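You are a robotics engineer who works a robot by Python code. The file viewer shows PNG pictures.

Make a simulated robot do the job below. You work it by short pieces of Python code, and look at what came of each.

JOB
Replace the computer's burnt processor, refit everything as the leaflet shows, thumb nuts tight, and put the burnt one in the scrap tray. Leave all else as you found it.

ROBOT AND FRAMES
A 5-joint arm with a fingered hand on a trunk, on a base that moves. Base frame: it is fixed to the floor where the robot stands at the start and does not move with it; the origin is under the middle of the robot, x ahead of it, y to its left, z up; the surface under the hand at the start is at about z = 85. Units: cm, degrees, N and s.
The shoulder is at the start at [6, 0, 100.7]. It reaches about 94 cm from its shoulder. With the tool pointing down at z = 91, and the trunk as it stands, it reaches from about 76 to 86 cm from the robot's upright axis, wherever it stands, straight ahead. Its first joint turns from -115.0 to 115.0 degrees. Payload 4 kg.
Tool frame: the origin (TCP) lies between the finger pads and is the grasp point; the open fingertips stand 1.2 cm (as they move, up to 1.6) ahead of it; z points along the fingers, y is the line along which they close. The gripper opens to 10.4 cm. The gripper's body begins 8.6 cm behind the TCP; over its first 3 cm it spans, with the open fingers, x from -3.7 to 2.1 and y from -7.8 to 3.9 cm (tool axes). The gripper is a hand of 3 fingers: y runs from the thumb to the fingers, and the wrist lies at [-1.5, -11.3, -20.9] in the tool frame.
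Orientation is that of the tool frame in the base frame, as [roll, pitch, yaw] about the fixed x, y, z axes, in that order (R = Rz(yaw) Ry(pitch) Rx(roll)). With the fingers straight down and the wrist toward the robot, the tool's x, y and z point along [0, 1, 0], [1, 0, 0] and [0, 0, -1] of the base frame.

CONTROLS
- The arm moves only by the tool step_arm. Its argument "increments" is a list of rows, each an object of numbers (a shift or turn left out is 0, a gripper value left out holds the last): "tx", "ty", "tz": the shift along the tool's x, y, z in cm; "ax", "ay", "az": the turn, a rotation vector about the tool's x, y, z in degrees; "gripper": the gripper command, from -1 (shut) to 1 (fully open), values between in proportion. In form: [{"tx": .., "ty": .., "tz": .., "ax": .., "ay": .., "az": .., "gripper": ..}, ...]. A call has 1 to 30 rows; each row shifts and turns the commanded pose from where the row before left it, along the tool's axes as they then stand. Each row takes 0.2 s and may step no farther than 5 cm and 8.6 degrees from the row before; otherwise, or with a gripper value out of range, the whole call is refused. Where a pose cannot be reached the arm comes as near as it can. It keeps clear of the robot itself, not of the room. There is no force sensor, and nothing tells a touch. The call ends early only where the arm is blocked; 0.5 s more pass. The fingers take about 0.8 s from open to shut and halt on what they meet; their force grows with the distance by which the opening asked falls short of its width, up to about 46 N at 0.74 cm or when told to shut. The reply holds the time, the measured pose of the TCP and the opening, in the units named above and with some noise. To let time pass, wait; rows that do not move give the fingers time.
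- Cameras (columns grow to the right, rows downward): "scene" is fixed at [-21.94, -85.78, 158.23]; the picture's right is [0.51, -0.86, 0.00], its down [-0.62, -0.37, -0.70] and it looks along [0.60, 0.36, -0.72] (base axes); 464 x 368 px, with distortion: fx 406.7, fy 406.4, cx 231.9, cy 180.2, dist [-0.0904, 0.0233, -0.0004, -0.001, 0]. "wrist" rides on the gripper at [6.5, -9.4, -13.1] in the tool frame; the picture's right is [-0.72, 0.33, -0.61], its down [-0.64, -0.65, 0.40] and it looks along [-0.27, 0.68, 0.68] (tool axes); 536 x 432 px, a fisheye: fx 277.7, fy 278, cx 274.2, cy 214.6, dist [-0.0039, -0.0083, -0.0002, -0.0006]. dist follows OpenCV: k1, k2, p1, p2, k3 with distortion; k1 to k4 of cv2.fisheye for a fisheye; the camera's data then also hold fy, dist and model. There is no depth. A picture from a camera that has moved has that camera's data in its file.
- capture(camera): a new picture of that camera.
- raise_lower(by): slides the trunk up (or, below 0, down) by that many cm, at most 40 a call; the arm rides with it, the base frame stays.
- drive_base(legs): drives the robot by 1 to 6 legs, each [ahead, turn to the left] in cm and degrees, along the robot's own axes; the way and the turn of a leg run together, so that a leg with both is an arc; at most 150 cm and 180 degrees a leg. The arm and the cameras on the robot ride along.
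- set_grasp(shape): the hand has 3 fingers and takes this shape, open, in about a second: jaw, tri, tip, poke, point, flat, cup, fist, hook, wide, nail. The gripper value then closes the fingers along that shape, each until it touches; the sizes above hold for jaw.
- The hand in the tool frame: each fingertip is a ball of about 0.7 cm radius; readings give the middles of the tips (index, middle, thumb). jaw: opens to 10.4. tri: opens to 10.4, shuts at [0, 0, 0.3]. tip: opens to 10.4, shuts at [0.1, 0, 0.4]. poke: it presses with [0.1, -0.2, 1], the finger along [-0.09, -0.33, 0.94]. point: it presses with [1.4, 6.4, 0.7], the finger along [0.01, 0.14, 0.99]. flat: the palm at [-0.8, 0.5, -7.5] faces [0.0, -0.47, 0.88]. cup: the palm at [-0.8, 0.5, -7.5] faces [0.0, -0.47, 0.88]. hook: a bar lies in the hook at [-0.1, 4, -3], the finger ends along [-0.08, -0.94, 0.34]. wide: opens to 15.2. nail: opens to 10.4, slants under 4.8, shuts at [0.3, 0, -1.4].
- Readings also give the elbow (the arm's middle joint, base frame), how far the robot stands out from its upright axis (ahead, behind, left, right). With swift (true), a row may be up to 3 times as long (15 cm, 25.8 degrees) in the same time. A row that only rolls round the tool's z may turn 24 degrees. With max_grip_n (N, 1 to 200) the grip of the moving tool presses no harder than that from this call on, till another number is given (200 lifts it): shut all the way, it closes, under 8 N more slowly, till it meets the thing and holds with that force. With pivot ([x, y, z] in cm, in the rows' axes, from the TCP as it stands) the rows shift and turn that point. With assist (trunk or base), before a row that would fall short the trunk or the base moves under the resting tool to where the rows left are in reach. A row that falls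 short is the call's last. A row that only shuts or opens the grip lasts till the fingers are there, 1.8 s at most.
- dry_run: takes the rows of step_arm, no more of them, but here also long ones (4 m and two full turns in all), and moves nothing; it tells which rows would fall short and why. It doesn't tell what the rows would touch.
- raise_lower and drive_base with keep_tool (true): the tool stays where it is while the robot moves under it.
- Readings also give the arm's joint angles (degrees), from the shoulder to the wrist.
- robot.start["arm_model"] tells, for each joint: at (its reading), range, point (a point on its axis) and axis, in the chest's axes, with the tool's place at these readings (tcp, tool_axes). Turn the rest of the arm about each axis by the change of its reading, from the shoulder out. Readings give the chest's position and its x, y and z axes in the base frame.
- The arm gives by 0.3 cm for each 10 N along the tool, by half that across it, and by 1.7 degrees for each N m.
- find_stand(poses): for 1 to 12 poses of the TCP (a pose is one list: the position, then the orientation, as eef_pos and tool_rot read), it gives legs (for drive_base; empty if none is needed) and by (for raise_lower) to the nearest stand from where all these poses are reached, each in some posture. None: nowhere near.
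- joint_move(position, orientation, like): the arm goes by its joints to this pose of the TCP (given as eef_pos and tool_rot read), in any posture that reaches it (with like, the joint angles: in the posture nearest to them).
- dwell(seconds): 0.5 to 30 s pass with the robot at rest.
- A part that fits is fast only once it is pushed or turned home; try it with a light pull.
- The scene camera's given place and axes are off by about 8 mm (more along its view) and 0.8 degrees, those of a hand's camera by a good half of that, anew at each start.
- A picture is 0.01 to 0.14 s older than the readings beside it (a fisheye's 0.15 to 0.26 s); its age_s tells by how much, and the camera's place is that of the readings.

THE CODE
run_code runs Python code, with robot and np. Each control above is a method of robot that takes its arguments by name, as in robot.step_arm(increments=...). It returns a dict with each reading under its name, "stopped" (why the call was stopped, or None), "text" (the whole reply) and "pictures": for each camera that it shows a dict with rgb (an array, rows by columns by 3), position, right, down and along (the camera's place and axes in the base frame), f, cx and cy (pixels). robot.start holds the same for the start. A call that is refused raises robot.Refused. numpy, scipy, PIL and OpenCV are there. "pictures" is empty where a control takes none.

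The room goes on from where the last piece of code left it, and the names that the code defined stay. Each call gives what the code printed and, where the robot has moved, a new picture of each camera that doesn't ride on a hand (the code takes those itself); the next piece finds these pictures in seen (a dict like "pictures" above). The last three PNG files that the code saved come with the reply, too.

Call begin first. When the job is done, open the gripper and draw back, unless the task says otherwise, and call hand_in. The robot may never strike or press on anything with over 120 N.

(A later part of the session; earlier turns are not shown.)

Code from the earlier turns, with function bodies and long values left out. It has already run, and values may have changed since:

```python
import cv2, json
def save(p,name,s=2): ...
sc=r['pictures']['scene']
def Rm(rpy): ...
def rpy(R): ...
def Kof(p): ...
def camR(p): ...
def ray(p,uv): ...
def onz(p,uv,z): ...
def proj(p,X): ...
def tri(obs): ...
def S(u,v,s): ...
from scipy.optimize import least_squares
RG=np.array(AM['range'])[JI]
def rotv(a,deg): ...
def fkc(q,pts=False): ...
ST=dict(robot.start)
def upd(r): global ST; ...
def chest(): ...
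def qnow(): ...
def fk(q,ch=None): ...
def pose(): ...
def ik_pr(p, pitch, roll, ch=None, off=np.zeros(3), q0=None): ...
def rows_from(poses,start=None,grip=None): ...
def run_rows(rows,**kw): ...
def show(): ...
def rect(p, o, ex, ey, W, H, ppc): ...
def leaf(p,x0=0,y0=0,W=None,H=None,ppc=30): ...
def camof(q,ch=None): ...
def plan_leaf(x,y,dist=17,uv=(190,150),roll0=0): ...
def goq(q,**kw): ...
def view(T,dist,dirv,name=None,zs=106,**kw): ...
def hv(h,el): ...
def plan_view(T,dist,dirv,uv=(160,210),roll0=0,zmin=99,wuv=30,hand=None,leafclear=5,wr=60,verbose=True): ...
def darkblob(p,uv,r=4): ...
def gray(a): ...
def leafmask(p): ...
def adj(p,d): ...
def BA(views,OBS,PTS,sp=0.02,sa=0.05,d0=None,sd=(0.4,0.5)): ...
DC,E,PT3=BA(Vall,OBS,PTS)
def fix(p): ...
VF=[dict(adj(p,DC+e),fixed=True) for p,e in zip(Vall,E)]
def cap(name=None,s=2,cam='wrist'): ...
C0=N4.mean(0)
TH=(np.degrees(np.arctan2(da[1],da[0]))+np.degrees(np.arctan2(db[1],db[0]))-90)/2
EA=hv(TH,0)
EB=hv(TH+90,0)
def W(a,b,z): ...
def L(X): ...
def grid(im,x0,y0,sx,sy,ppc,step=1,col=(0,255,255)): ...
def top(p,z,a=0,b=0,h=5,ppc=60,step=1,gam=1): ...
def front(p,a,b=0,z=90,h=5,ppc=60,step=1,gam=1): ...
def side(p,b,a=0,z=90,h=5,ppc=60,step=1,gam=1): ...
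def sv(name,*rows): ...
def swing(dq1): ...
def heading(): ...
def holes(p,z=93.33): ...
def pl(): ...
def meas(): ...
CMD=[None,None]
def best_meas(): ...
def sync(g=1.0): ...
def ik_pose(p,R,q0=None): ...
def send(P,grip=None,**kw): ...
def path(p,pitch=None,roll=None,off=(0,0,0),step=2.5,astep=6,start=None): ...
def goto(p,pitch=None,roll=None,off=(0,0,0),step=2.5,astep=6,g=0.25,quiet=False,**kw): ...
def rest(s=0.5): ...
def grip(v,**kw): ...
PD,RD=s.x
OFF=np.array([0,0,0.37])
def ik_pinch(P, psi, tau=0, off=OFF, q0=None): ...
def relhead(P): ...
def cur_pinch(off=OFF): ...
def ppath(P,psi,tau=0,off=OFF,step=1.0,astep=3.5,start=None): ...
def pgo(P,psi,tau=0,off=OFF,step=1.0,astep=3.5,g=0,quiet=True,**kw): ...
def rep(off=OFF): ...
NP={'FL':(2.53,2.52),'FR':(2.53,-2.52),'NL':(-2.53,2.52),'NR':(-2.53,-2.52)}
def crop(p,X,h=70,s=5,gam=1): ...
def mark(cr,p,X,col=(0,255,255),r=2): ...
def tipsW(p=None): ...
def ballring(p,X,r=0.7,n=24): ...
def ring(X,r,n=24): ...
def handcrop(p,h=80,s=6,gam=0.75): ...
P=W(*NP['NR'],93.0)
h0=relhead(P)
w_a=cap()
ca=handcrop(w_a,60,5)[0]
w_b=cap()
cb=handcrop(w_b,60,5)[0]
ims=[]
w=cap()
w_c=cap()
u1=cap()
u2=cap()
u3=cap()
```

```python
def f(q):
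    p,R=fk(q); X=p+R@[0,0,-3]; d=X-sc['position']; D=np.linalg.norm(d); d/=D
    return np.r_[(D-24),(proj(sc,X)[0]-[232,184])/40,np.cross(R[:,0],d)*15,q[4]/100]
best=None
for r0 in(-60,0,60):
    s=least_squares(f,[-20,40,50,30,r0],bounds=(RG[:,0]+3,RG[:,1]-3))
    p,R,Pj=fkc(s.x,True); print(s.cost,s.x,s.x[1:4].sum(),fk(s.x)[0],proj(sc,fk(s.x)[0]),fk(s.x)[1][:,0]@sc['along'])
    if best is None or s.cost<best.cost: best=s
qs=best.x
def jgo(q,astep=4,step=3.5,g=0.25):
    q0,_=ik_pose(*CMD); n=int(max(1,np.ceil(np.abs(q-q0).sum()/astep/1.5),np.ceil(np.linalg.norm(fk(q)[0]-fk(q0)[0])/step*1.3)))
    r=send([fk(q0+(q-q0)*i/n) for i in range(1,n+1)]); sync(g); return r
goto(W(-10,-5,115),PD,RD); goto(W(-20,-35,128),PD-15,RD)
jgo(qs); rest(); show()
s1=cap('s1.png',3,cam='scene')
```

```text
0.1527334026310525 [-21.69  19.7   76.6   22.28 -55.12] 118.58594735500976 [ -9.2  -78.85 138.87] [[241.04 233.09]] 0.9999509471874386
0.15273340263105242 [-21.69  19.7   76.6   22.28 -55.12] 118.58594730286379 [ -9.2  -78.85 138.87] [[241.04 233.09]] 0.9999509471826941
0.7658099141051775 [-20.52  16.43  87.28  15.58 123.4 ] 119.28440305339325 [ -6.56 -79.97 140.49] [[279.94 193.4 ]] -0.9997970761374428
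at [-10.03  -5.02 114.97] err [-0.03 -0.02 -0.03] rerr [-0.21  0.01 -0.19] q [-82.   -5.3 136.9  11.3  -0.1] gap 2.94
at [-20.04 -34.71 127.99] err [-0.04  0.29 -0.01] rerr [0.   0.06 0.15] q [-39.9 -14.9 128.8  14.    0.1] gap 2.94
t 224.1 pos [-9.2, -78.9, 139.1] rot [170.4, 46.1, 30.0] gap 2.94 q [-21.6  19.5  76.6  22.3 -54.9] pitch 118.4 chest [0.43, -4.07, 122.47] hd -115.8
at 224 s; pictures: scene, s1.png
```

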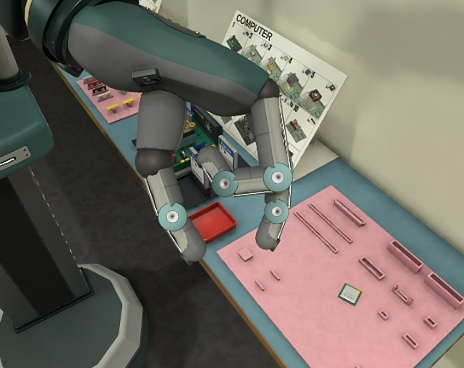

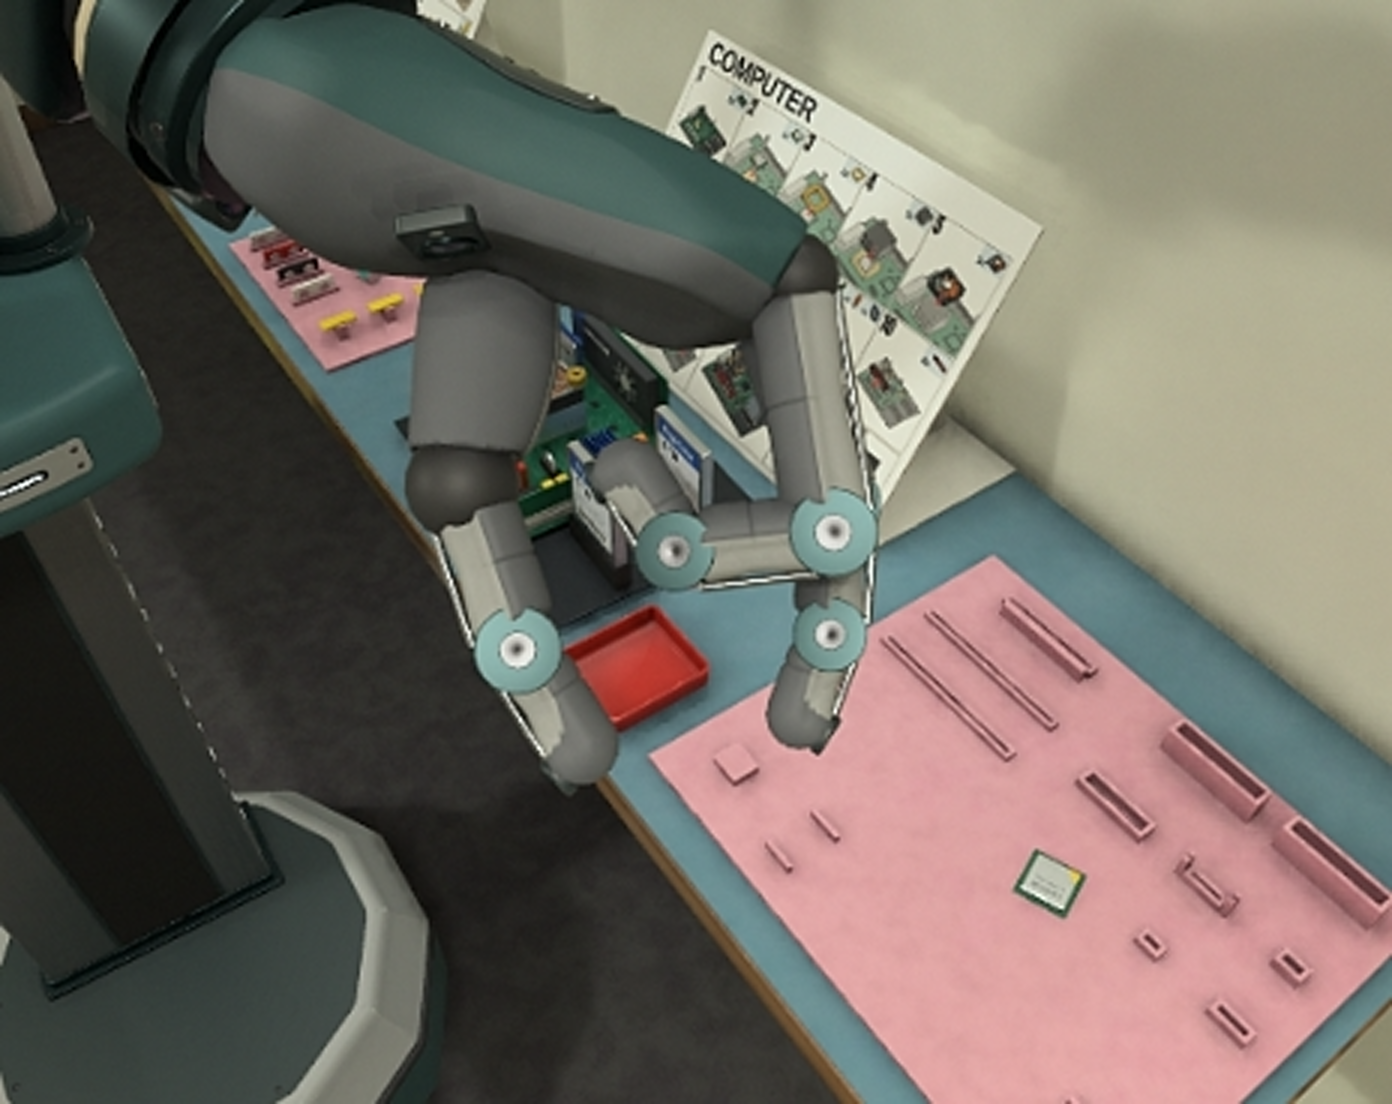

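```python
def g_of(gap): return gap/10.4*2-1
def prof(label):
    rest(0.6); p=cap(cam='scene'); a,R=pose(); ppc=36
    im=rect(p,a+R@[0,-7,-7],R[:,1],R[:,2],14,10,ppc); im=grid(im,-7,-7,1,1,ppc)
    for t in ST['fingertips']: cv2.circle(im,(int((t[1]+7)*ppc),int((t[2]+7)*ppc)),int(0.7*ppc),(255,0,0),1)
    cv2.putText(im,label+' %.2f'%ST['finger_gap'],(150,30),0,0.7,(255,255,0),2); print(label,ST['finger_gap'],ST['fingertips']); return im
rowsI=[]
for sh in('tip','tri','nail'):
    upd(robot.set_grasp(shape=sh)); ims=[]
    for gp in(6.6,3.8,1.8):
        grip(g_of(gp)); ims.append(prof(sh))
    rowsI.append(ims)
sv('a.png',*rowsI)
```

```text
tip 6.66 [[0.06, 3.84, 0.47], [-0.94, -0.33, -4.72], [-0.01, -4.13, 0.31]]
tip 3.78 [[0.03, 2.61, 0.39], [-0.94, -0.31, -4.72], [-0.05, -2.7, 0.4]]
tip 2.0 [[0.03, 1.59, 0.43], [-0.91, -0.4, -4.67], [-0.02, -1.75, 0.28]]
tri 6.51 [[0.92, 4.07, 0.36], [-0.94, 3.99, 0.39], [-0.02, -4.08, 0.3]]
tri 3.94 [[0.95, 2.69, 0.35], [-0.97, 2.62, 0.43], [-0.04, -2.67, 0.35]]
tri 1.82 [[0.88, 1.61, 0.38], [-0.82, 1.69, 0.41], [-0.04, -1.74, 0.27]]
nail 6.89 [[0.17, 2.22, -0.1], [-0.85, -0.44, -5.36], [0.11, -2.19, 0.1]]
nail 3.75 [[0.13, 2.6, -1.4], [-0.93, -0.33, -4.74], [0.05, -2.56, -1.42]]
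nail 1.77 [[0.28, 1.55, -1.39], [-0.89, -0.41, -4.68], [0.33, -1.73, -1.54]]
at 244 s; pictures: scene, a.png
```

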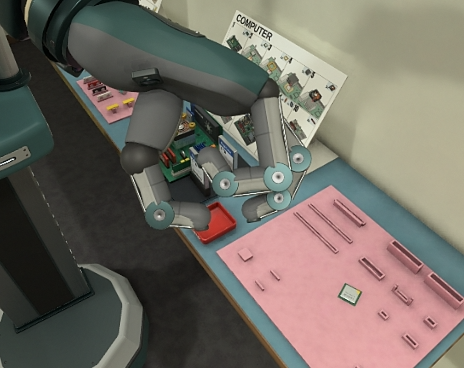

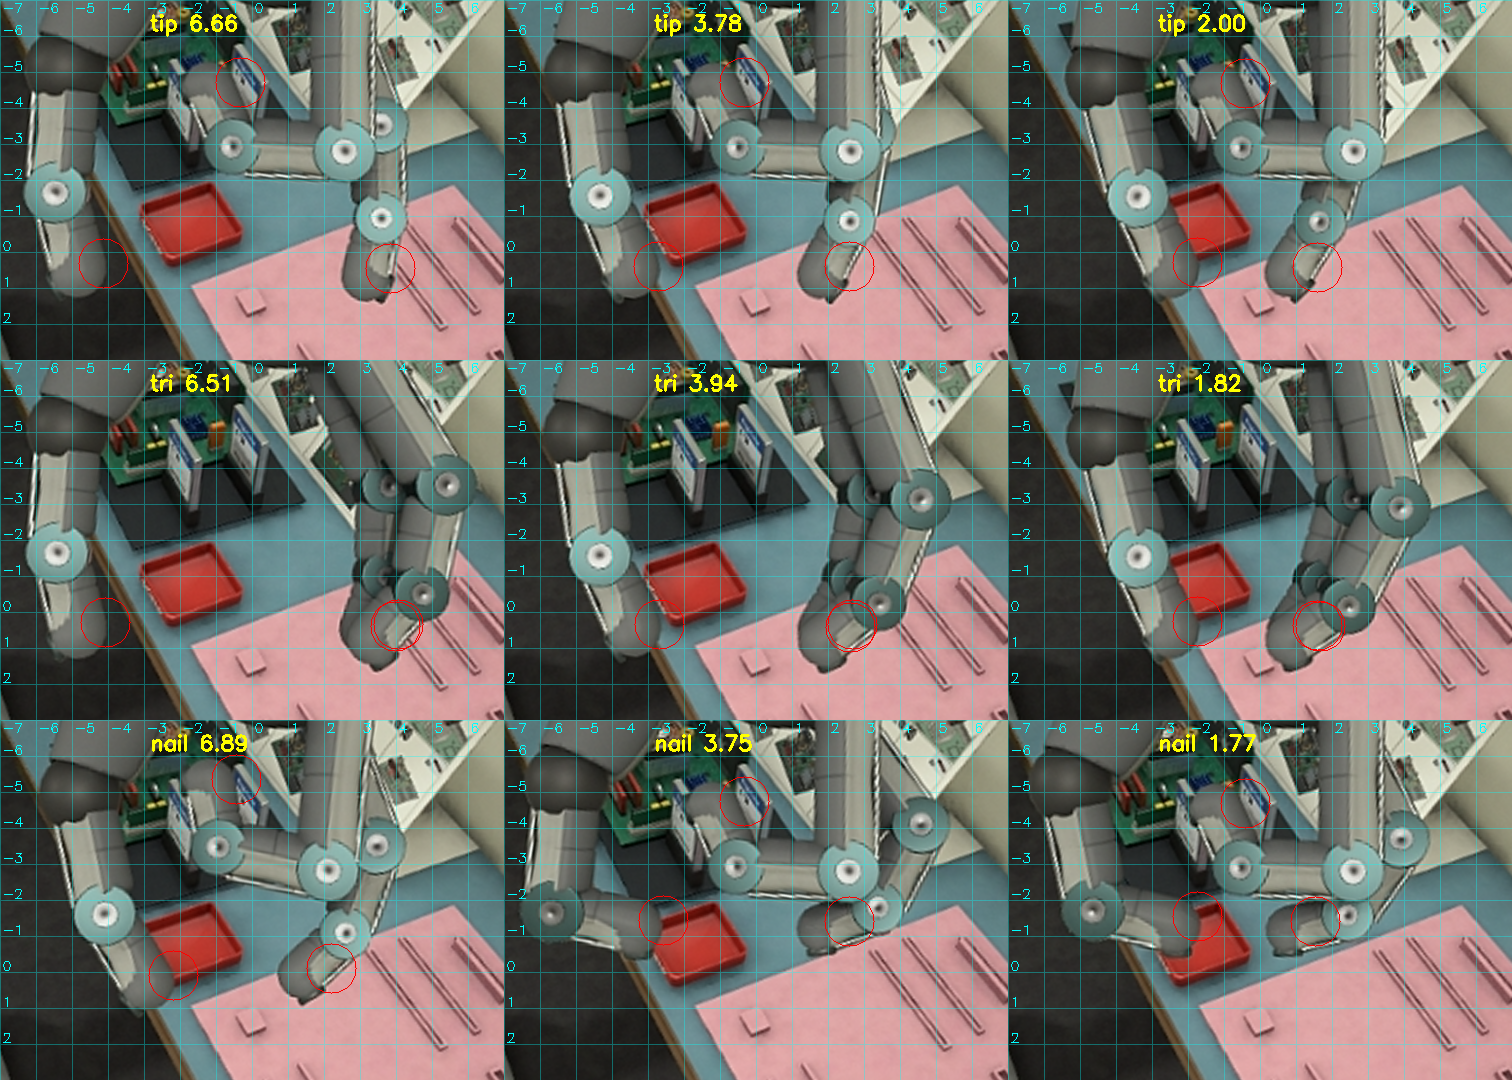

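```python
upd(robot.set_grasp(shape='tip')); grip(-0.45)
q,_=ik_pr(W(-20,-35,128),PD-15,RD); jgo(q)
goto(W(-8,-8,112),PD,RD); goto(W(-3,-3,101),PD,RD); rest()
def setframe(da,db,dth=0):
    global C0,TH,EA,EB
    C0=C0+EA*da+EB*db; TH+=dth; EA=hv(TH,0); EB=hv(TH+90,0)
C00,TH0=C0.copy(),TH
setframe(0.06,-0.24,0.4)
NP={'FL':(2.5,2.5),'FR':(2.5,-2.5),'NL':(-2.5,2.5),'NR':(-2.5,-2.5)}
ZN=93.3
def holes(p,z=None,keys=None):
    out={}; z=ZN if z is None else z
    for k in keys or NP:
        b=darkblob(p,proj(p,W(*NP[k],z))[0],4)
        if b is not None: out[k]=L(onz(p,b,z))[:2]-NP[k]
    return out
print(holes(cap()))
P=W(*NP['NR'],92.95); h0=relhead(P)
pgo(P+[0,0,3],h0,g=0.25); pgo(P,h0-15,step=0.6); rest(); rep()
w=cap(); print(holes(w)); ims=[handcrop(w,45,5)[0]]
for gp,F in[(1.7,5),(1.35,5),(1.0,5)]:
    grip(g_of(gp),max_grip_n=F); rest(0.8); rep(); w=cap(); print(holes(w)); ims.append(handcrop(w,45,5)[0])
grip(-0.45); rest(); rep()
grip(-1,max_grip_n=5); rest(1); rep(); w=cap(); print(holes(w)); ims.append(handcrop(w,45,5)[0])
grip(-0.45); rest(); rep();  w=cap(); print(holes(w)); ims.append(handcrop(w,45,5)[0])
sv('a.png',ims[:3],ims[3:])
```

```text
at [ -7.98  -8.27 111.86] err [ 0.02 -0.27 -0.14] rerr [ 0.3  -0.2   0.02] q [-78.2   2.6 134.3   6.3  -0.3] gap 2.71
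at [ -3.09  -2.89 100.94] err [-0.09  0.11 -0.06] rerr [-0.09  0.21  0.  ] q [-85.5  24.1 129.2 -10.5   0.2] gap 2.72
{'FL': array([0.06, 0.14]), 'FR': array([0.03, 0.1 ]), 'NL': array([0.05, 0.16]), 'NR': array([0.01, 0.12])}
at [-2.41 -2.54 92.93] err [ 0.09 -0.04 -0.02] rerr [ 0.01 -0.12 -0.07] gap 2.72 tips [0.04 2.15 0.38] [-0.07 -2.17  0.28]
{'FL': array([0.04, 0.01]), 'FR': array([ 0.01, -0.  ]), 'NL': array([0.03, 0.03]), 'NR': array([-0.01,  0.  ])}
at [-2.35 -2.49 92.95] err [ 0.15  0.01 -0.  ] rerr [ 0.01 -0.12 -0.07] gap 1.54 tips [-0.02  1.47  0.4 ] [-0.09 -1.67  0.19]
{'FL': array([ 0.04, -0.03]), 'FR': array([ 0.01, -0.08]), 'NL': array([ 0.01, -0.02]), 'NR': array([-0.03, -0.09])}
at [-2.36 -2.5  92.91] err [ 0.14  0.   -0.04] rerr [ 0.01 -0.12 -0.07] gap 1.78 tips [-0.05  1.38  0.26] [ 0.01 -1.5   0.24]
{'FL': array([ 0.01, -0.04]), 'FR': array([ 0.  , -0.07]), 'NL': array([-0.01, -0.02]), 'NR': array([-0.03, -0.08])}
at [-2.36 -2.5  92.91] err [ 0.14  0.   -0.04] rerr [ 0.01 -0.12 -0.07] gap 1.78 tips [-0.05  1.38  0.26] [ 0.01 -1.5   0.24]
{'FL': array([ 0.01, -0.04]), 'FR': array([ 0.  , -0.07]), 'NL': array([-0.01, -0.02]), 'NR': array([-0.03, -0.08])}
at [-2.36 -2.55 92.92] err [ 0.14 -0.05 -0.03] rerr [ 0.01 -0.12 -0.07] gap 3.14 tips [-0.04  2.1   0.4 ] [ 0.   -2.16  0.2 ]
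at [-2.35 -2.57 92.92] err [ 0.15 -0.07 -0.03] rerr [-0.09 -0.12 -0.07] gap 1.24 tips [0.1  1.27 0.33] [-0.08 -1.56  0.32]
{'FL': array([-0.  , -0.04]), 'FR': array([-0.01, -0.06]), 'NL': array([-0.01, -0.02]), 'NR': array([-0.05, -0.07])}
at [-2.39 -2.5  92.91] err [ 0.11  0.   -0.04] rerr [ 0.01 -0.12 -0.07] gap 2.92 tips [0.02 2.29 0.37] [ 0.03 -2.24  0.34]
{'FL': array([ 0.  , -0.03]), 'FR': array([-0.01, -0.07]), 'NL': array([-0.  , -0.02]), 'NR': array([-0.04, -0.07])}
at 273 s; pictures: scene, a.png
```

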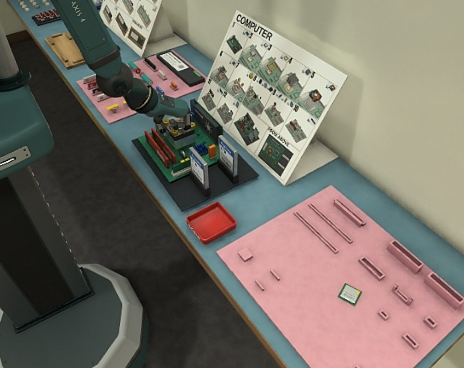

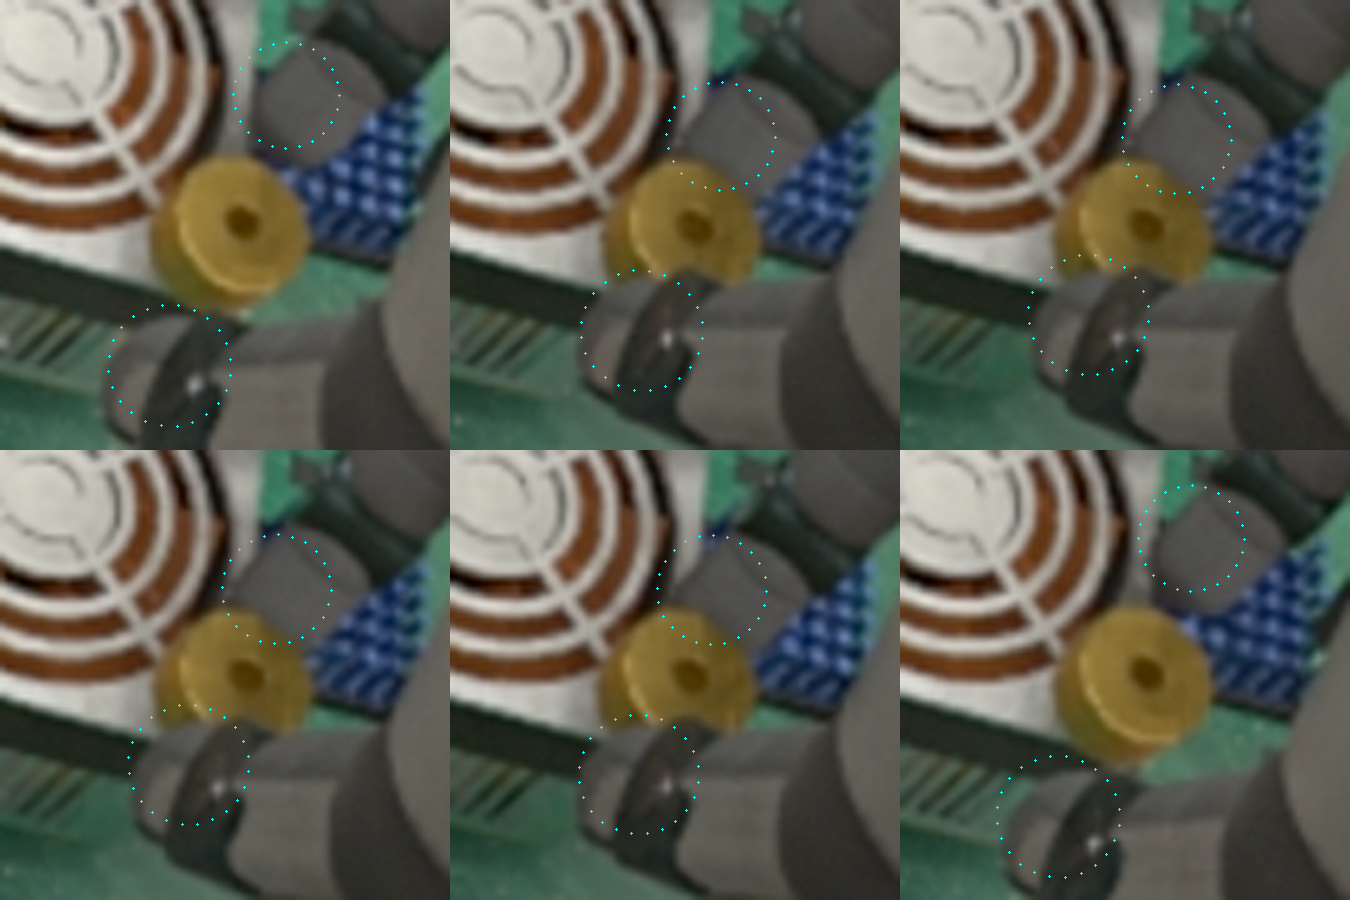

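```python
def nutz(p,k,ref=None,zg=None):
    # height and side error of nut k's top, using the other nuts as reference
    zg=zg or ZN; ref=ref or [j for j in NP if j!=k]
    o=np.mean(list(holes(p,keys=ref).values()),0)
    b=darkblob(p,proj(p,W(*(np.array(NP[k])+o),zg))[0],4); d=ray(p,b)[0]; X=W(*(np.array(NP[k])+o),0); c=p['position']
    t=((X-c)[:2]@d[:2])/(d[:2]@d[:2]); Y=c+t*d
    return round(Y[2],3),round(float(np.linalg.norm((Y-X)[:2])),3),o
pgo(P,h0-20); rest(); w=cap(); print(nutz(w,'NR'))
grip(g_of(1.2),max_grip_n=5); rest(); rep(); ims=[handcrop(cap(),45,5)[0]]
for d in(-10,0,10,20):
    pgo(P,h0+d,astep=2.5); rest(); rep(); w=cap(); ims.append(handcrop(w,45,5)[0])
    ft=np.array(ST['fingertips'])
    if ft[0,1]-ft[2,1]<2.4: print('slipping'); break
grip(-0.45); rest(); rep(); ims.append(handcrop(cap(),45,5)[0])
pgo(P,h0-20); rest(); w=cap(); print(nutz(w,'NR'))
while len(ims)<6: ims.append(ims[-1]*0)
sv('a.png',ims[:3],ims[3:])
```

```text
(np.float64(93.257), 0.017, array([-0.02, -0.08]))
at [-2.49 -2.62 92.91] err [ 0.01 -0.12 -0.04] rerr [ 0.09 -0.11  0.03] gap 1.53 tips [0.19 1.42 0.44] [ 0.   -1.49  0.31]
at [-2.38 -2.55 93.01] err [ 0.12 -0.05  0.06] rerr [0.09 0.23 0.13] gap 1.41 tips [-0.03  1.38  0.37] [ 0.07 -1.62  0.35]
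at [-2.32 -2.51 92.83] err [ 0.18 -0.01 -0.12] rerr [-0.1   0.09 -0.17] gap 1.27 tips [0.03 1.31 0.43] [ 0.06 -1.5   0.28]
at [-2.27 -2.5  92.94] err [ 0.23 -0.   -0.01] rerr [-0.11  0.13 -0.07] gap 1.1 tips [0.17 1.   0.35] [ 0.   -1.25  0.12]
slipping
at [-2.33 -2.53 92.86] err [ 0.17 -0.03 -0.09] rerr [0.   0.03 0.03] gap 3.03 tips [0.   2.05 0.34] [-0.05 -2.25  0.28]
(np.float64(93.259), 0.074, array([0.11, 0.02]))
at 286 s; pictures: scene, a.png
```

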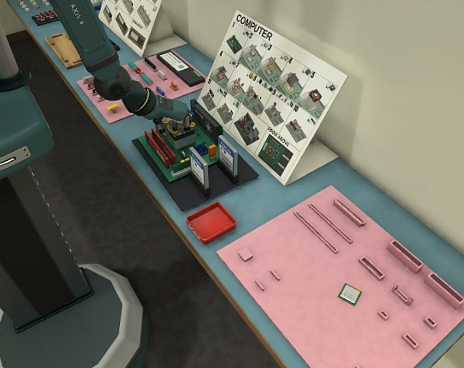

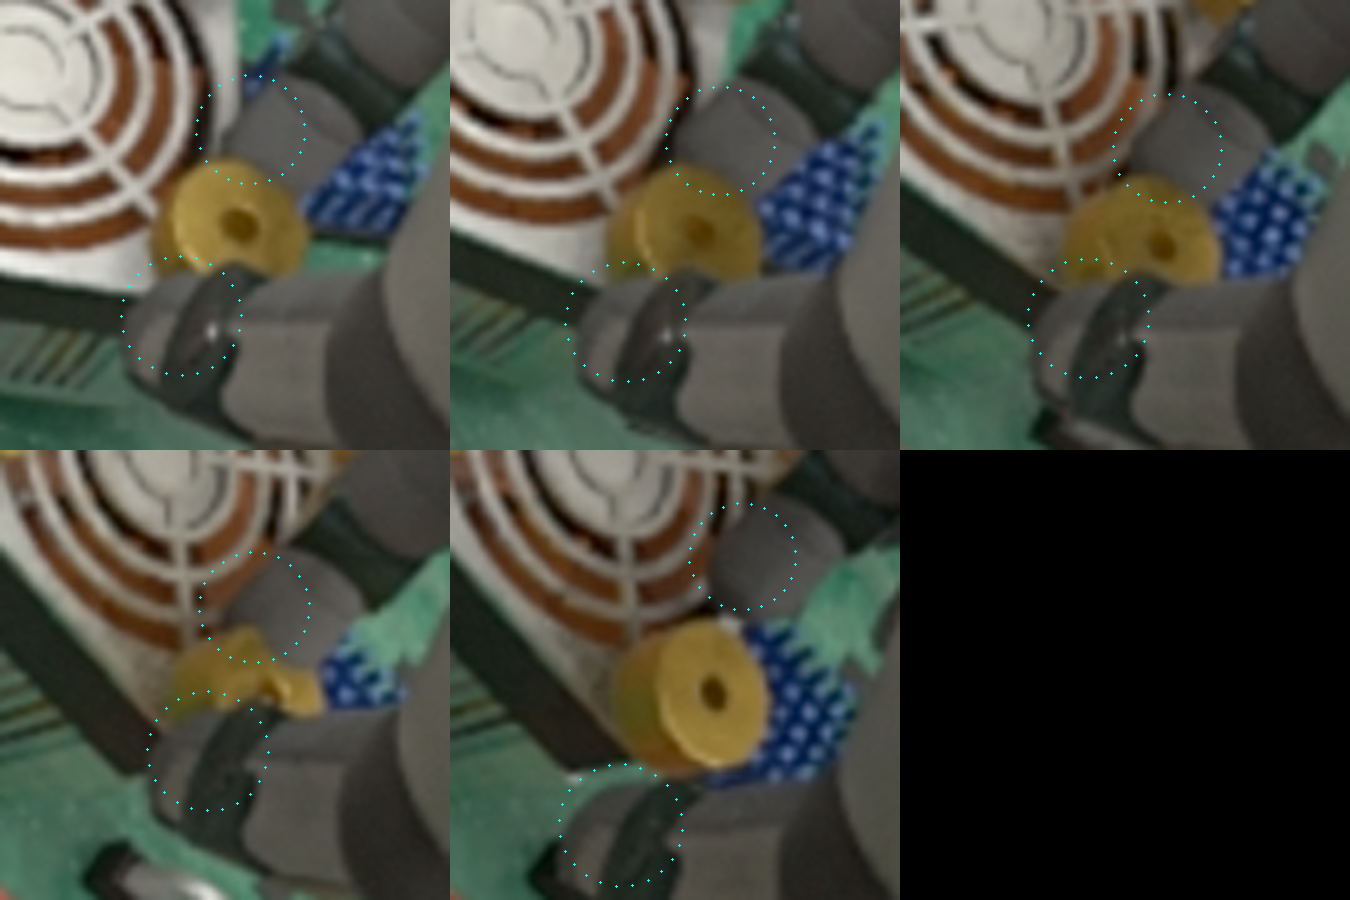

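```python
def wid():
    ft=np.array(ST['fingertips']); return round(float(np.linalg.norm(ft[0]-ft[2])-1.4),2)
P=W(*NP['NR'],93.0); ims=[]
for d in(-20,-10,0,10,20,28):
    pgo(P,h0+d); grip(g_of(1.0),max_grip_n=4); rest(0.8); print(d,wid(),end=' '); rep(); ims.append(handcrop(cap(),45,5)[0])
    grip(-0.45)
pgo(P,h0-20); rest(); print(nutz(cap(),'NR'))
sv('a.png',ims[:3],ims[3:])
```

```text
-20 1.41 at [-2.35 -2.44 93.01] err [0.15 0.06 0.01] rerr [-0.08  0.09 -0.07] gap 1.44 tips [0.05 1.28 0.42] [ 0.06 -1.52  0.18]
-10 1.44 at [-2.3  -2.64 92.87] err [ 0.2  -0.14 -0.13] rerr [-0.19  0.03 -0.07] gap 1.19 tips [0.1  1.34 0.39] [-0.04 -1.5   0.36]
0 1.51 at [-2.27 -2.5  93.05] err [ 0.23 -0.    0.05] rerr [-0.2  -0.09 -0.17] gap 1.54 tips [0.01 1.39 0.44] [ 0.01 -1.52  0.31]
10 1.01 at [-2.42 -2.66 92.98] err [ 0.08 -0.16 -0.02] rerr [-0.03 -0.07 -0.27] gap 1.14 tips [0.11 1.05 0.34] [-0.01 -1.35  0.22]
20 1.4 at [-2.41 -2.47 93.01] err [0.09 0.03 0.01] rerr [ 0.08 -0.21 -0.07] gap 1.52 tips [0.09 1.4  0.34] [ 0.02 -1.39  0.17]
28 1.53 at [-2.51 -2.57 93.05] err [-0.01 -0.07  0.05] rerr [-0.29 -0.18  0.03] gap 1.1 tips [0.15 1.46 0.56] [ 0.02 -1.46  0.3 ]
(np.float64(93.253), 0.073, array([0.06, 0.05]))
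at 315 s; pictures: scene, a.png
```

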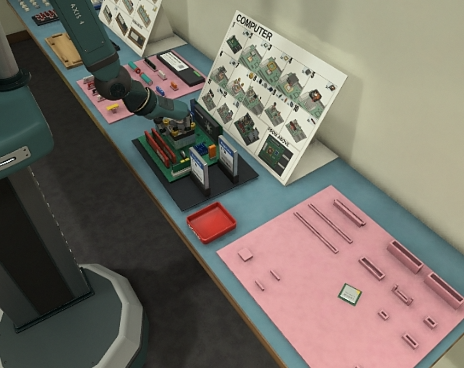

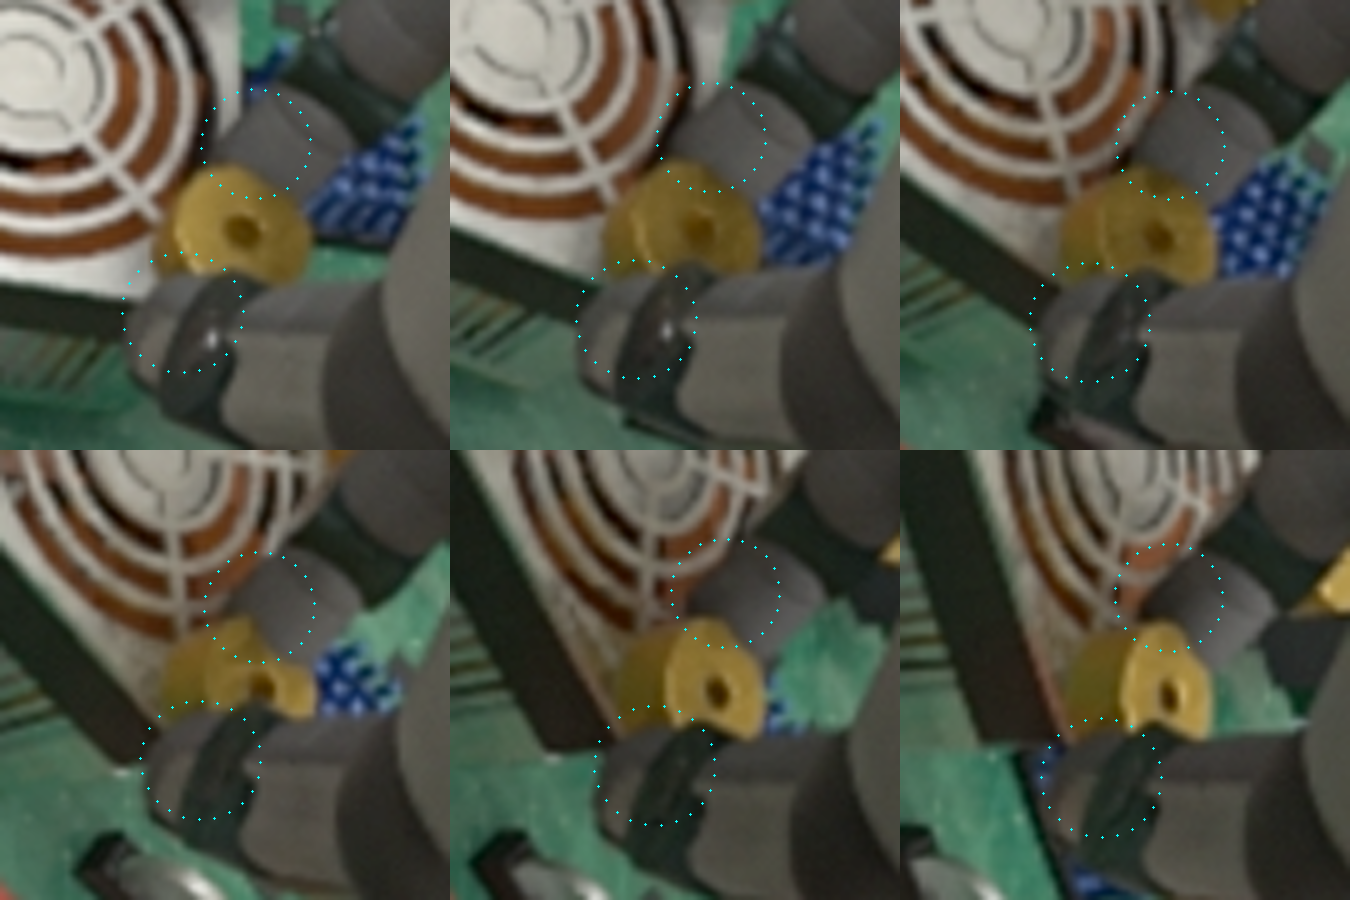

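```python
from scipy.ndimage import map_coordinates
def polar(p,X,rs,n=360,ch='y'):
    t=np.radians(np.arange(n)*360/n); Pp=X+rs[:,None,None]*(np.cos(t)[None,:,None]*EA+np.sin(t)[None,:,None]*EB)
    uv=proj(p,Pp.reshape(-1,3)); im=p['rgb'].astype(float)
    im=(im[...,0]+im[...,1])/2-(im[...,2] if ch=='y' else 0)
    return map_coordinates(im,[uv[:,1],uv[:,0]],order=3).reshape(len(rs),n)
def facet(p,X,ns=(6,8,10,12,14,16,18,20,24),z=None):
    z=z or ZN; b=darkblob(p,proj(p,X)[0],4); X=onz(p,b,z)
    rs=np.linspace(0.78,0.98,11); out={}
    A=polar(p,X,rs,ch='l'); g=np.gradient(A,axis=0); g=g.mean(0)
    s=A.mean(0); from scipy.ndimage import gaussian_filter1d as gf
    s=s-gf(s,12,mode='wrap'); g=gf(g,12,mode='wrap'); dr=-s*g/(g*g+0.3*np.mean(g*g))
    t=np.radians(np.arange(360))
    for n in ns:
        c=(dr*np.exp(-1j*n*t)).mean(); out[n]=(round(abs(c),2),round(float(-np.degrees(np.angle(c))/n%(360/n)),1))
    return out
for i in range(5):
    for k in('NR','NL'):
        print(i,k,{n:(float(a),b) for n,(a,b) in facet(VF[i],PT3[k]).items()})
sv('a.png',[top(VF[i],93.33,0,0,h=4,ppc=80,step=0) for i in(0,3)],[top(u,93.33,0,0,h=4,ppc=80,step=0) for u in(u1,u2)])
```

```text
0 NR {6: (0.14, 43.7), 8: (0.04, 18.8), 10: (0.06, 28.2), 12: (0.03, 11.0), 14: (0.01, 24.7), 16: (0.06, 22.0), 18: (0.08, 4.9), 20: (0.09, 0.5), 24: (0.06, 13.8)}
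0 NL {6: (0.06, 25.3), 8: (0.34, 6.8), 10: (0.19, 16.5), 12: (0.26, 28.4), 14: (0.22, 2.2), 16: (0.14, 13.5), 18: (0.11, 5.2), 20: (0.21, 11.4), 24: (0.05, 14.1)}
1 NR {6: (0.1, 39.5), 8: (0.13, 16.8), 10: (0.1, 4.2), 12: (0.13, 10.2), 14: (0.04, 10.0), 16: (0.15, 19.1), 18: (0.03, 7.4), 20: (0.04, 17.6), 24: (0.08, 2.0)}
1 NL {6: (0.24, 45.1), 8: (0.59, 6.3), 10: (0.23, 17.2), 12: (0.19, 1.9), 14: (0.05, 23.0), 16: (0.1, 21.7), 18: (0.12, 5.2), 20: (0.04, 3.1), 24: (0.11, 11.0)}
2 NR {6: (0.08, 33.7), 8: (0.04, 23.9), 10: (0.11, 30.7), 12: (0.26, 3.8), 14: (0.06, 20.2), 16: (0.1, 14.7), 18: (0.11, 19.1), 20: (0.02, 17.7), 24: (0.02, 1.7)}
2 NL {6: (0.06, 15.6), 8: (0.08, 35.0), 10: (0.23, 35.4), 12: (0.27, 0.9), 14: (0.09, 1.4), 16: (0.1, 4.7), 18: (0.04, 9.6), 20: (0.03, 3.8), 24: (0.03, 7.2)}
3 NR {6: (0.12, 35.1), 8: (0.1, 16.3), 10: (0.2, 31.1), 12: (0.22, 5.0), 14: (0.07, 19.6), 16: (0.14, 16.8), 18: (0.09, 3.9), 20: (0.1, 12.7), 24: (0.04, 0.4)}
3 NL {6: (0.14, 16.0), 8: (0.17, 38.2), 10: (0.3, 6.7), 12: (0.15, 1.1), 14: (0.07, 5.1), 16: (0.04, 13.7), 18: (0.01, 0.7), 20: (0.04, 7.0), 24: (0.01, 1.7)}
4 NR {6: (0.08, 43.1), 8: (0.3, 37.2), 10: (0.05, 28.6), 12: (0.16, 27.9), 14: (0.08, 18.6), 16: (0.09, 13.3), 18: (0.05, 12.9), 20: (0.02, 7.8), 24: (0.03, 0.4)}
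4 NL {6: (0.16, 58.7), 8: (0.4, 10.4), 10: (0.21, 35.9), 12: (0.16, 29.3), 14: (0.18, 5.7), 16: (0.06, 3.8), 18: (0.06, 6.4), 20: (0.09, 12.3), 24: (0.08, 10.5)}
at 315 s; pictures: a.png
```

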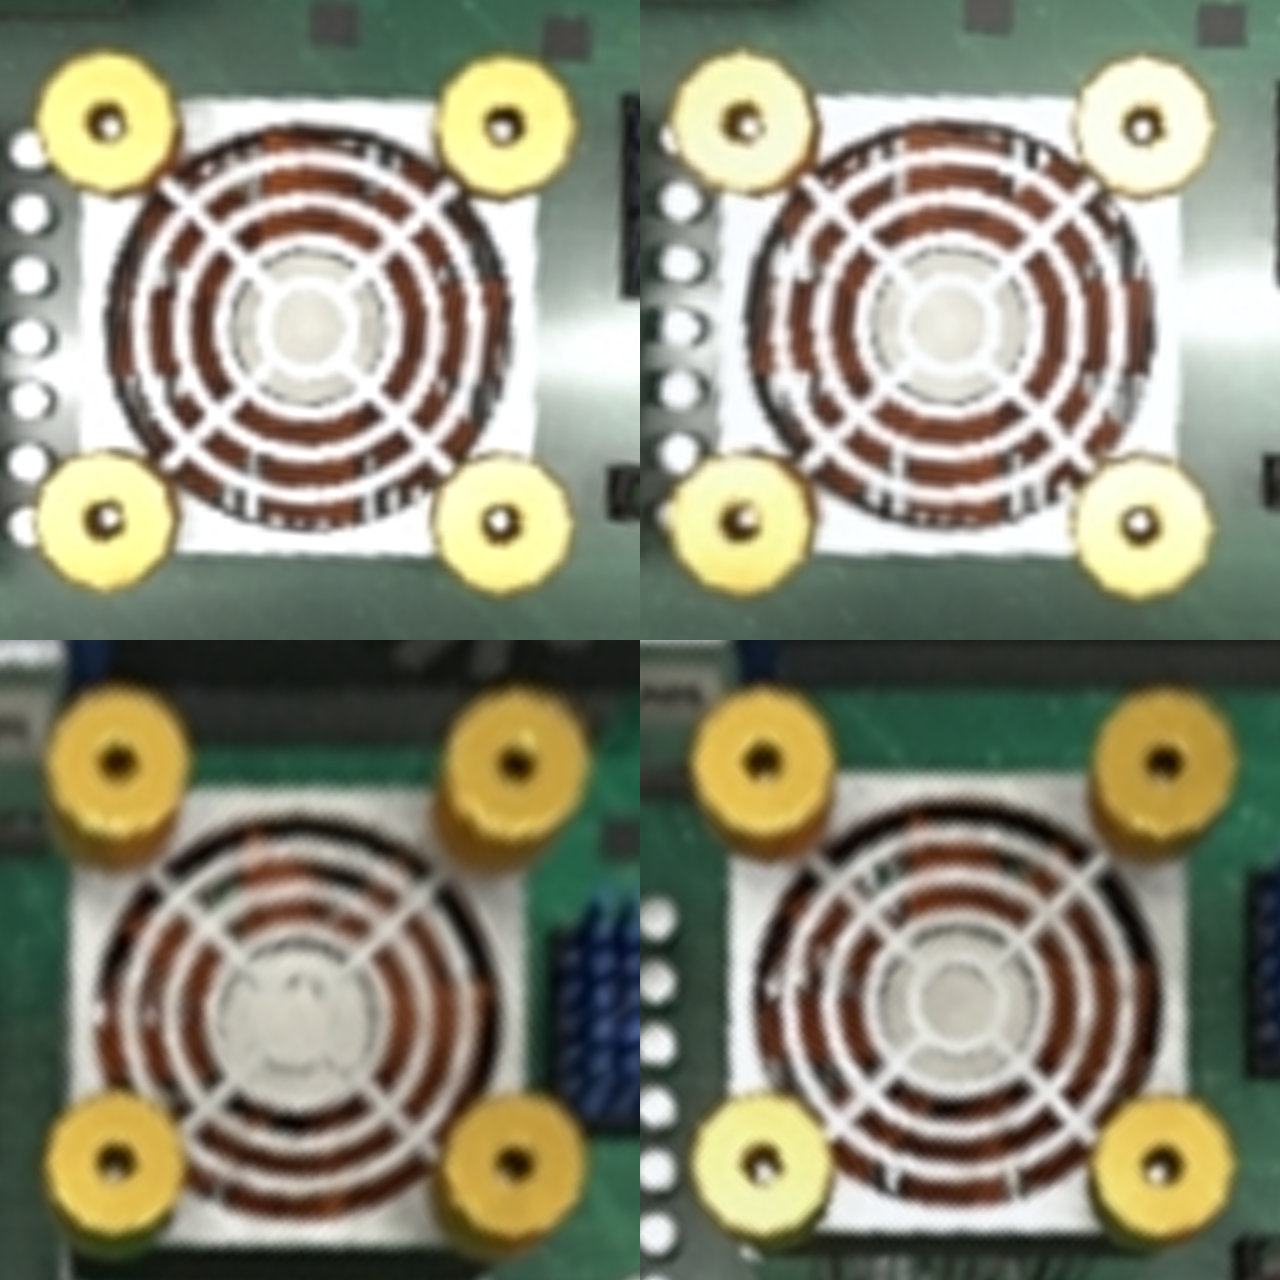

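```python
from scipy.ndimage import gaussian_filter1d as gf
def facet(p,X,z=None,az=None,dbg=False):
    z=z or ZN; b=darkblob(p,proj(p,X)[0],4); X=onz(p,b,z)
    rs=np.linspace(0.62,1.14,53); t=np.radians(np.arange(0,360,2))
    Pp=X+rs[:,None,None]*(np.cos(t)[None,:,None]*EA+np.sin(t)[None,:,None]*EB); uv=proj(p,Pp.reshape(-1,3)); im=p['rgb'].astype(float)
    A=map_coordinates(im[...,0]*0.6+im[...,1]*0.4,[uv[:,1],uv[:,0]],order=3).reshape(len(rs),-1)
    G=-np.gradient(gf(A,1.5,axis=0),axis=0); G[:12]=0; G[-8:]=0
    i=G.argmax(0); r=np.zeros(len(t)); wt=np.zeros(len(t))
    for j in range(len(t)):
        lo,hi=max(0,i[j]-7),i[j]+8; g=np.clip(G[lo:hi,j]-0.4*G[i[j],j],0,None); r[j]=(g*rs[lo:hi]).sum()/(g.sum()+1e-9); wt[j]=G[i[j],j]
    wt=np.clip(wt/np.percentile(wt,75),0,1)**2
    if az is not None: wt*=np.cos(t-np.radians(az[0]))>np.cos(np.radians(az[1]))
    sm=gf(r*wt,6,mode='wrap')/(gf(wt,6,mode='wrap')+1e-6); d=r-sm; wt=wt*(np.abs(d)<0.035)
    c=(d*wt*np.exp(-12j*t)).sum()/wt.sum()*2
    ph=(-np.degrees(np.angle(c))/12+15)%30-15
    return round(float(ph),1),round(float(abs(c))*1000,1),round(float((r*wt).sum()/wt.sum()),3)
pgo(P+[0,0,4],h0-20); goto(W(7,-5.8,97.5),PD,RD); rest(); t1=cap()
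for nm,p in(('V0',VF[0]),('V1',VF[1]),('V2',VF[2]),('V3',VF[3]),('V4',VF[4]),('wa',w_a)): print(nm,[facet(p,PT3[k]) for k in NP])
for nm,p in(('wc',w_c),('u1',u1),('u2',u2),('u3',u3),('t1',t1)): print(nm,[facet(p,W(*NP[k],ZN)) for k in NP])
sv('a.png',top(t1,93.3,0,0,h=4,ppc=130,step=0))
```

```text
at [ 7.   -5.93 97.66] err [ 0.   -0.13  0.16] rerr [ 0.19 -0.2  -0.1 ] q [-83.   39.4 107.7  -4.   -0.3] gap 3.01
V0 [(1.2, 6.7, 0.841), (0.5, 7.6, 0.835), (0.4, 8.6, 0.836), (-0.4, 11.1, 0.824)]
V1 [(-0.9, 6.9, 0.852), (-0.3, 6.2, 0.842), (-0.9, 7.7, 0.846), (0.2, 10.5, 0.826)]
V2 [(-1.3, 6.2, 0.841), (-5.0, 8.2, 0.824), (0.7, 2.6, 0.85), (0.8, 9.2, 0.836)]
V3 [(-1.1, 8.6, 0.851), (-1.1, 12.5, 0.828), (-1.1, 6.8, 0.853), (-0.2, 12.4, 0.839)]
V4 [(-0.3, 7.5, 0.899), (0.6, 6.2, 0.899), (0.0, 4.7, 0.904), (-0.5, 6.4, 0.892)]
wa [(2.1, 6.9, 0.896), (-3.0, 6.9, 0.902), (-0.7, 7.3, 0.871), (-1.2, 9.6, 0.88)]
wc [(-1.2, 8.4, 0.9), (4.9, 7.0, 0.909), (2.8, 7.6, 0.871), (-0.1, 10.1, 0.885)]
u1 [(1.7, 6.5, 0.889), (-1.8, 4.9, 0.901), (1.9, 6.2, 0.876), (0.2, 11.5, 0.879)]
u2 [(0.1, 8.4, 0.878), (-1.4, 9.9, 0.891), (1.2, 8.0, 0.86), (-2.5, 7.3, 0.868)]
u3 [(0.7, 6.5, 0.918), (1.0, 4.1, 0.904), (-3.3, 4.9, 0.893), (-2.9, 11.9, 0.922)]
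t1 [(-1.5, 8.1, 0.842), (0.6, 7.6, 0.857), (0.8, 8.1, 0.826), (8.1, 9.1, 0.842)]
at 319 s; pictures: scene, a.png
```

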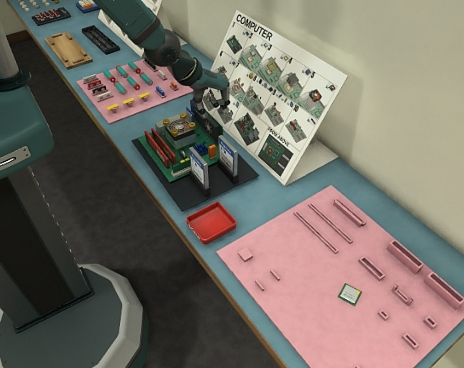

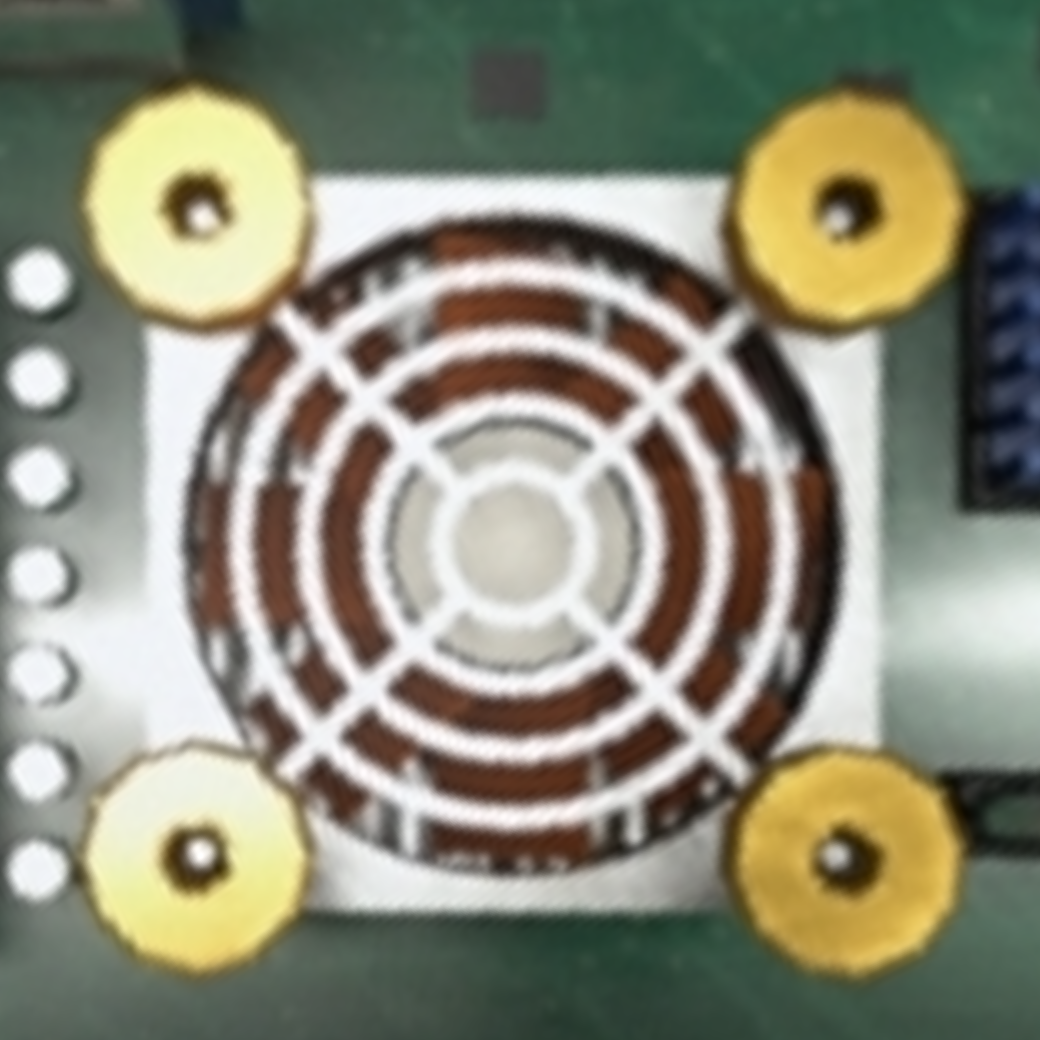

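```python
def nutobs(k,zg=None,ref=None):
    rest(); p=cap(); z,e,o=nutz(p,k,ref=ref,zg=zg); f=facet(p,W(*(np.array(NP[k])+o),z),z=z); return dict(z=float(z),e=e,o=o,ph=f[0],amp=f[1],p=p)
def pr(o): print('z %.2f side %.2f off %s phase %.1f amp %.1f'%(o['z'],o['e'],o['o'],o['ph'],o['amp']))
goto(W(*NP['NR'],97.5),PD,RD,off=OFF); P=W(-2.55,-2.5,93.0)
pgo(P+[0,0,2.5],h0-25); pgo(P,h0-25,step=0.6); pr(nutobs('NR'))
for d1,F in[(-15,5),(-15,5),(-5,5),(-5,5),(0,5)]:
    grip(g_of(1.0),max_grip_n=F); w1_=wid(); pgo(P,h0+d1,astep=2.5); print('stroke',d1+25,'wid',w1_,wid(),end=' '); rep(); grip(-0.45); pgo(P,h0-25); pr(nutobs('NR'))
```

```text
at [-2.5  -2.36 97.51] err [-0.    0.14  0.01] rerr [-0.31  0.21  0.23] q [-85.8  29.6 127.6 -14.4   0.3] gap 3.01
z 93.27 side 0.04 off [-0.05  0.04] phase 8.3 amp 8.5
stroke 10 wid 1.44 1.46 at [-2.46 -2.55 92.86] err [ 0.09 -0.05 -0.14] rerr [0.06 0.07 0.23] gap 1.52 tips [0.02 1.35 0.46] [ 0.06 -1.51  0.3 ]
z 93.26 side 0.02 off [-0.04 -0.07] phase 7.3 amp 10.4
stroke 10 wid 1.34 1.37 at [-2.48 -2.57 92.88] err [ 0.07 -0.07 -0.12] rerr [-0.32  0.18  0.13] gap 1.52 tips [0.11 1.28 0.38] [ 0.06 -1.49  0.28]
z 93.27 side 0.02 off [-0.13  0.04] phase 9.1 amp 8.4
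stroke 20 wid 0.67 0.85 at [-2.47 -2.56 92.96] err [ 0.08 -0.06 -0.04] rerr [ 0.1  -0.04  0.03] gap 0.66 tips [0.13 1.07 0.39] [ 0.12 -1.18  0.29]
z 93.26 side 0.01 off [-0.17  0.05] phase -5.1 amp 6.9
stroke 20 wid 1.42 0.92 at [-2.43 -2.69 92.74] err [ 0.12 -0.19 -0.26] rerr [ 0.   -0.05 -0.07] gap 0.99 tips [0.11 1.12 0.38] [ 0.   -1.2   0.31]
z 93.28 side 0.00 off [-0.18  0.05] phase -2.1 amp 9.3
stroke 25 wid 1.59 1.26 at [-2.38 -2.79 92.99] err [ 0.17 -0.29 -0.01] rerr [-0.1  -0.29 -0.07] gap 1.57 tips [0.05 1.27 0.33] [ 0.06 -1.39  0.22]
z 93.27 side 0.04 off [-0.05 -0.  ] phase -0.8 amp 12.5
at 357 s; pictures: scene
```

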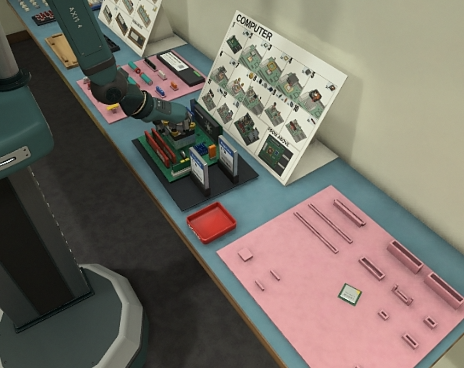

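```python
P=W(-2.6,-2.48,93.0)
pgo(P,h0-25)
for gp,F,st in[(1.5,25,12),(1.3,25,12),(1.3,25,12),(1.1,25,12),(1.1,25,12)]:
    grip(g_of(gp),max_grip_n=F); w1_=wid(); pgo(P,h0-25+st,astep=2.5); print('asked',gp,'stroke',st,'wid',w1_,wid(),end=' '); rep(); grip(-0.45); pgo(P,h0-25); pr(nutobs('NR'))
```

```text
asked 1.5 stroke 12 wid 0.95 1.61 at [-2.64 -2.61 92.96] err [-0.04 -0.13 -0.04] rerr [ 0.09 -0.1   0.03] gap 1.77 tips [-0.07  1.44  0.43] [-0.1  -1.56  0.23]
z 93.25 side 0.08 off [0.12 0.07] phase -5.7 amp 7.1
asked 1.3 stroke 12 wid 1.24 1.19 at [-2.6  -2.66 92.83] err [ 0.   -0.18 -0.17] rerr [-0.22  0.05  0.13] gap 1.44 tips [0.17 1.36 0.37] [ 0.14 -1.23  0.3 ]
z 93.28 side 0.01 off [-0.03  0.04] phase 2.8 amp 9.3
asked 1.3 stroke 12 wid 1.12 1.32 at [-2.54 -2.58 92.99] err [ 0.06 -0.1  -0.01] rerr [ 0.01 -0.22 -0.07] gap 1.45 tips [-0.09  1.36  0.39] [ 0.12 -1.34  0.16]
z 93.26 side 0.05 off [0.13 0.08] phase 4.7 amp 7.2
asked 1.1 stroke 12 wid 1.06 1.03 at [-2.65 -2.71 92.98] err [-0.05 -0.23 -0.02] rerr [ 0.01 -0.05 -0.07] gap 1.42 tips [0.06 1.35 0.28] [ 0.27 -1.07  0.19]
z 93.27 side 0.03 off [-0.01  0.1 ] phase 5.1 amp 12.5
asked 1.1 stroke 12 wid 1.26 1.04 at [-2.71 -2.61 92.89] err [-0.11 -0.13 -0.11] rerr [-0.09 -0.14 -0.07] gap 1.56 tips [0.11 1.29 0.29] [ 0.05 -1.15  0.2 ]
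z 93.28 side 0.00 off [0.06 0.07] phase -9.0 amp 9.9
at 387 s; pictures: scene
```

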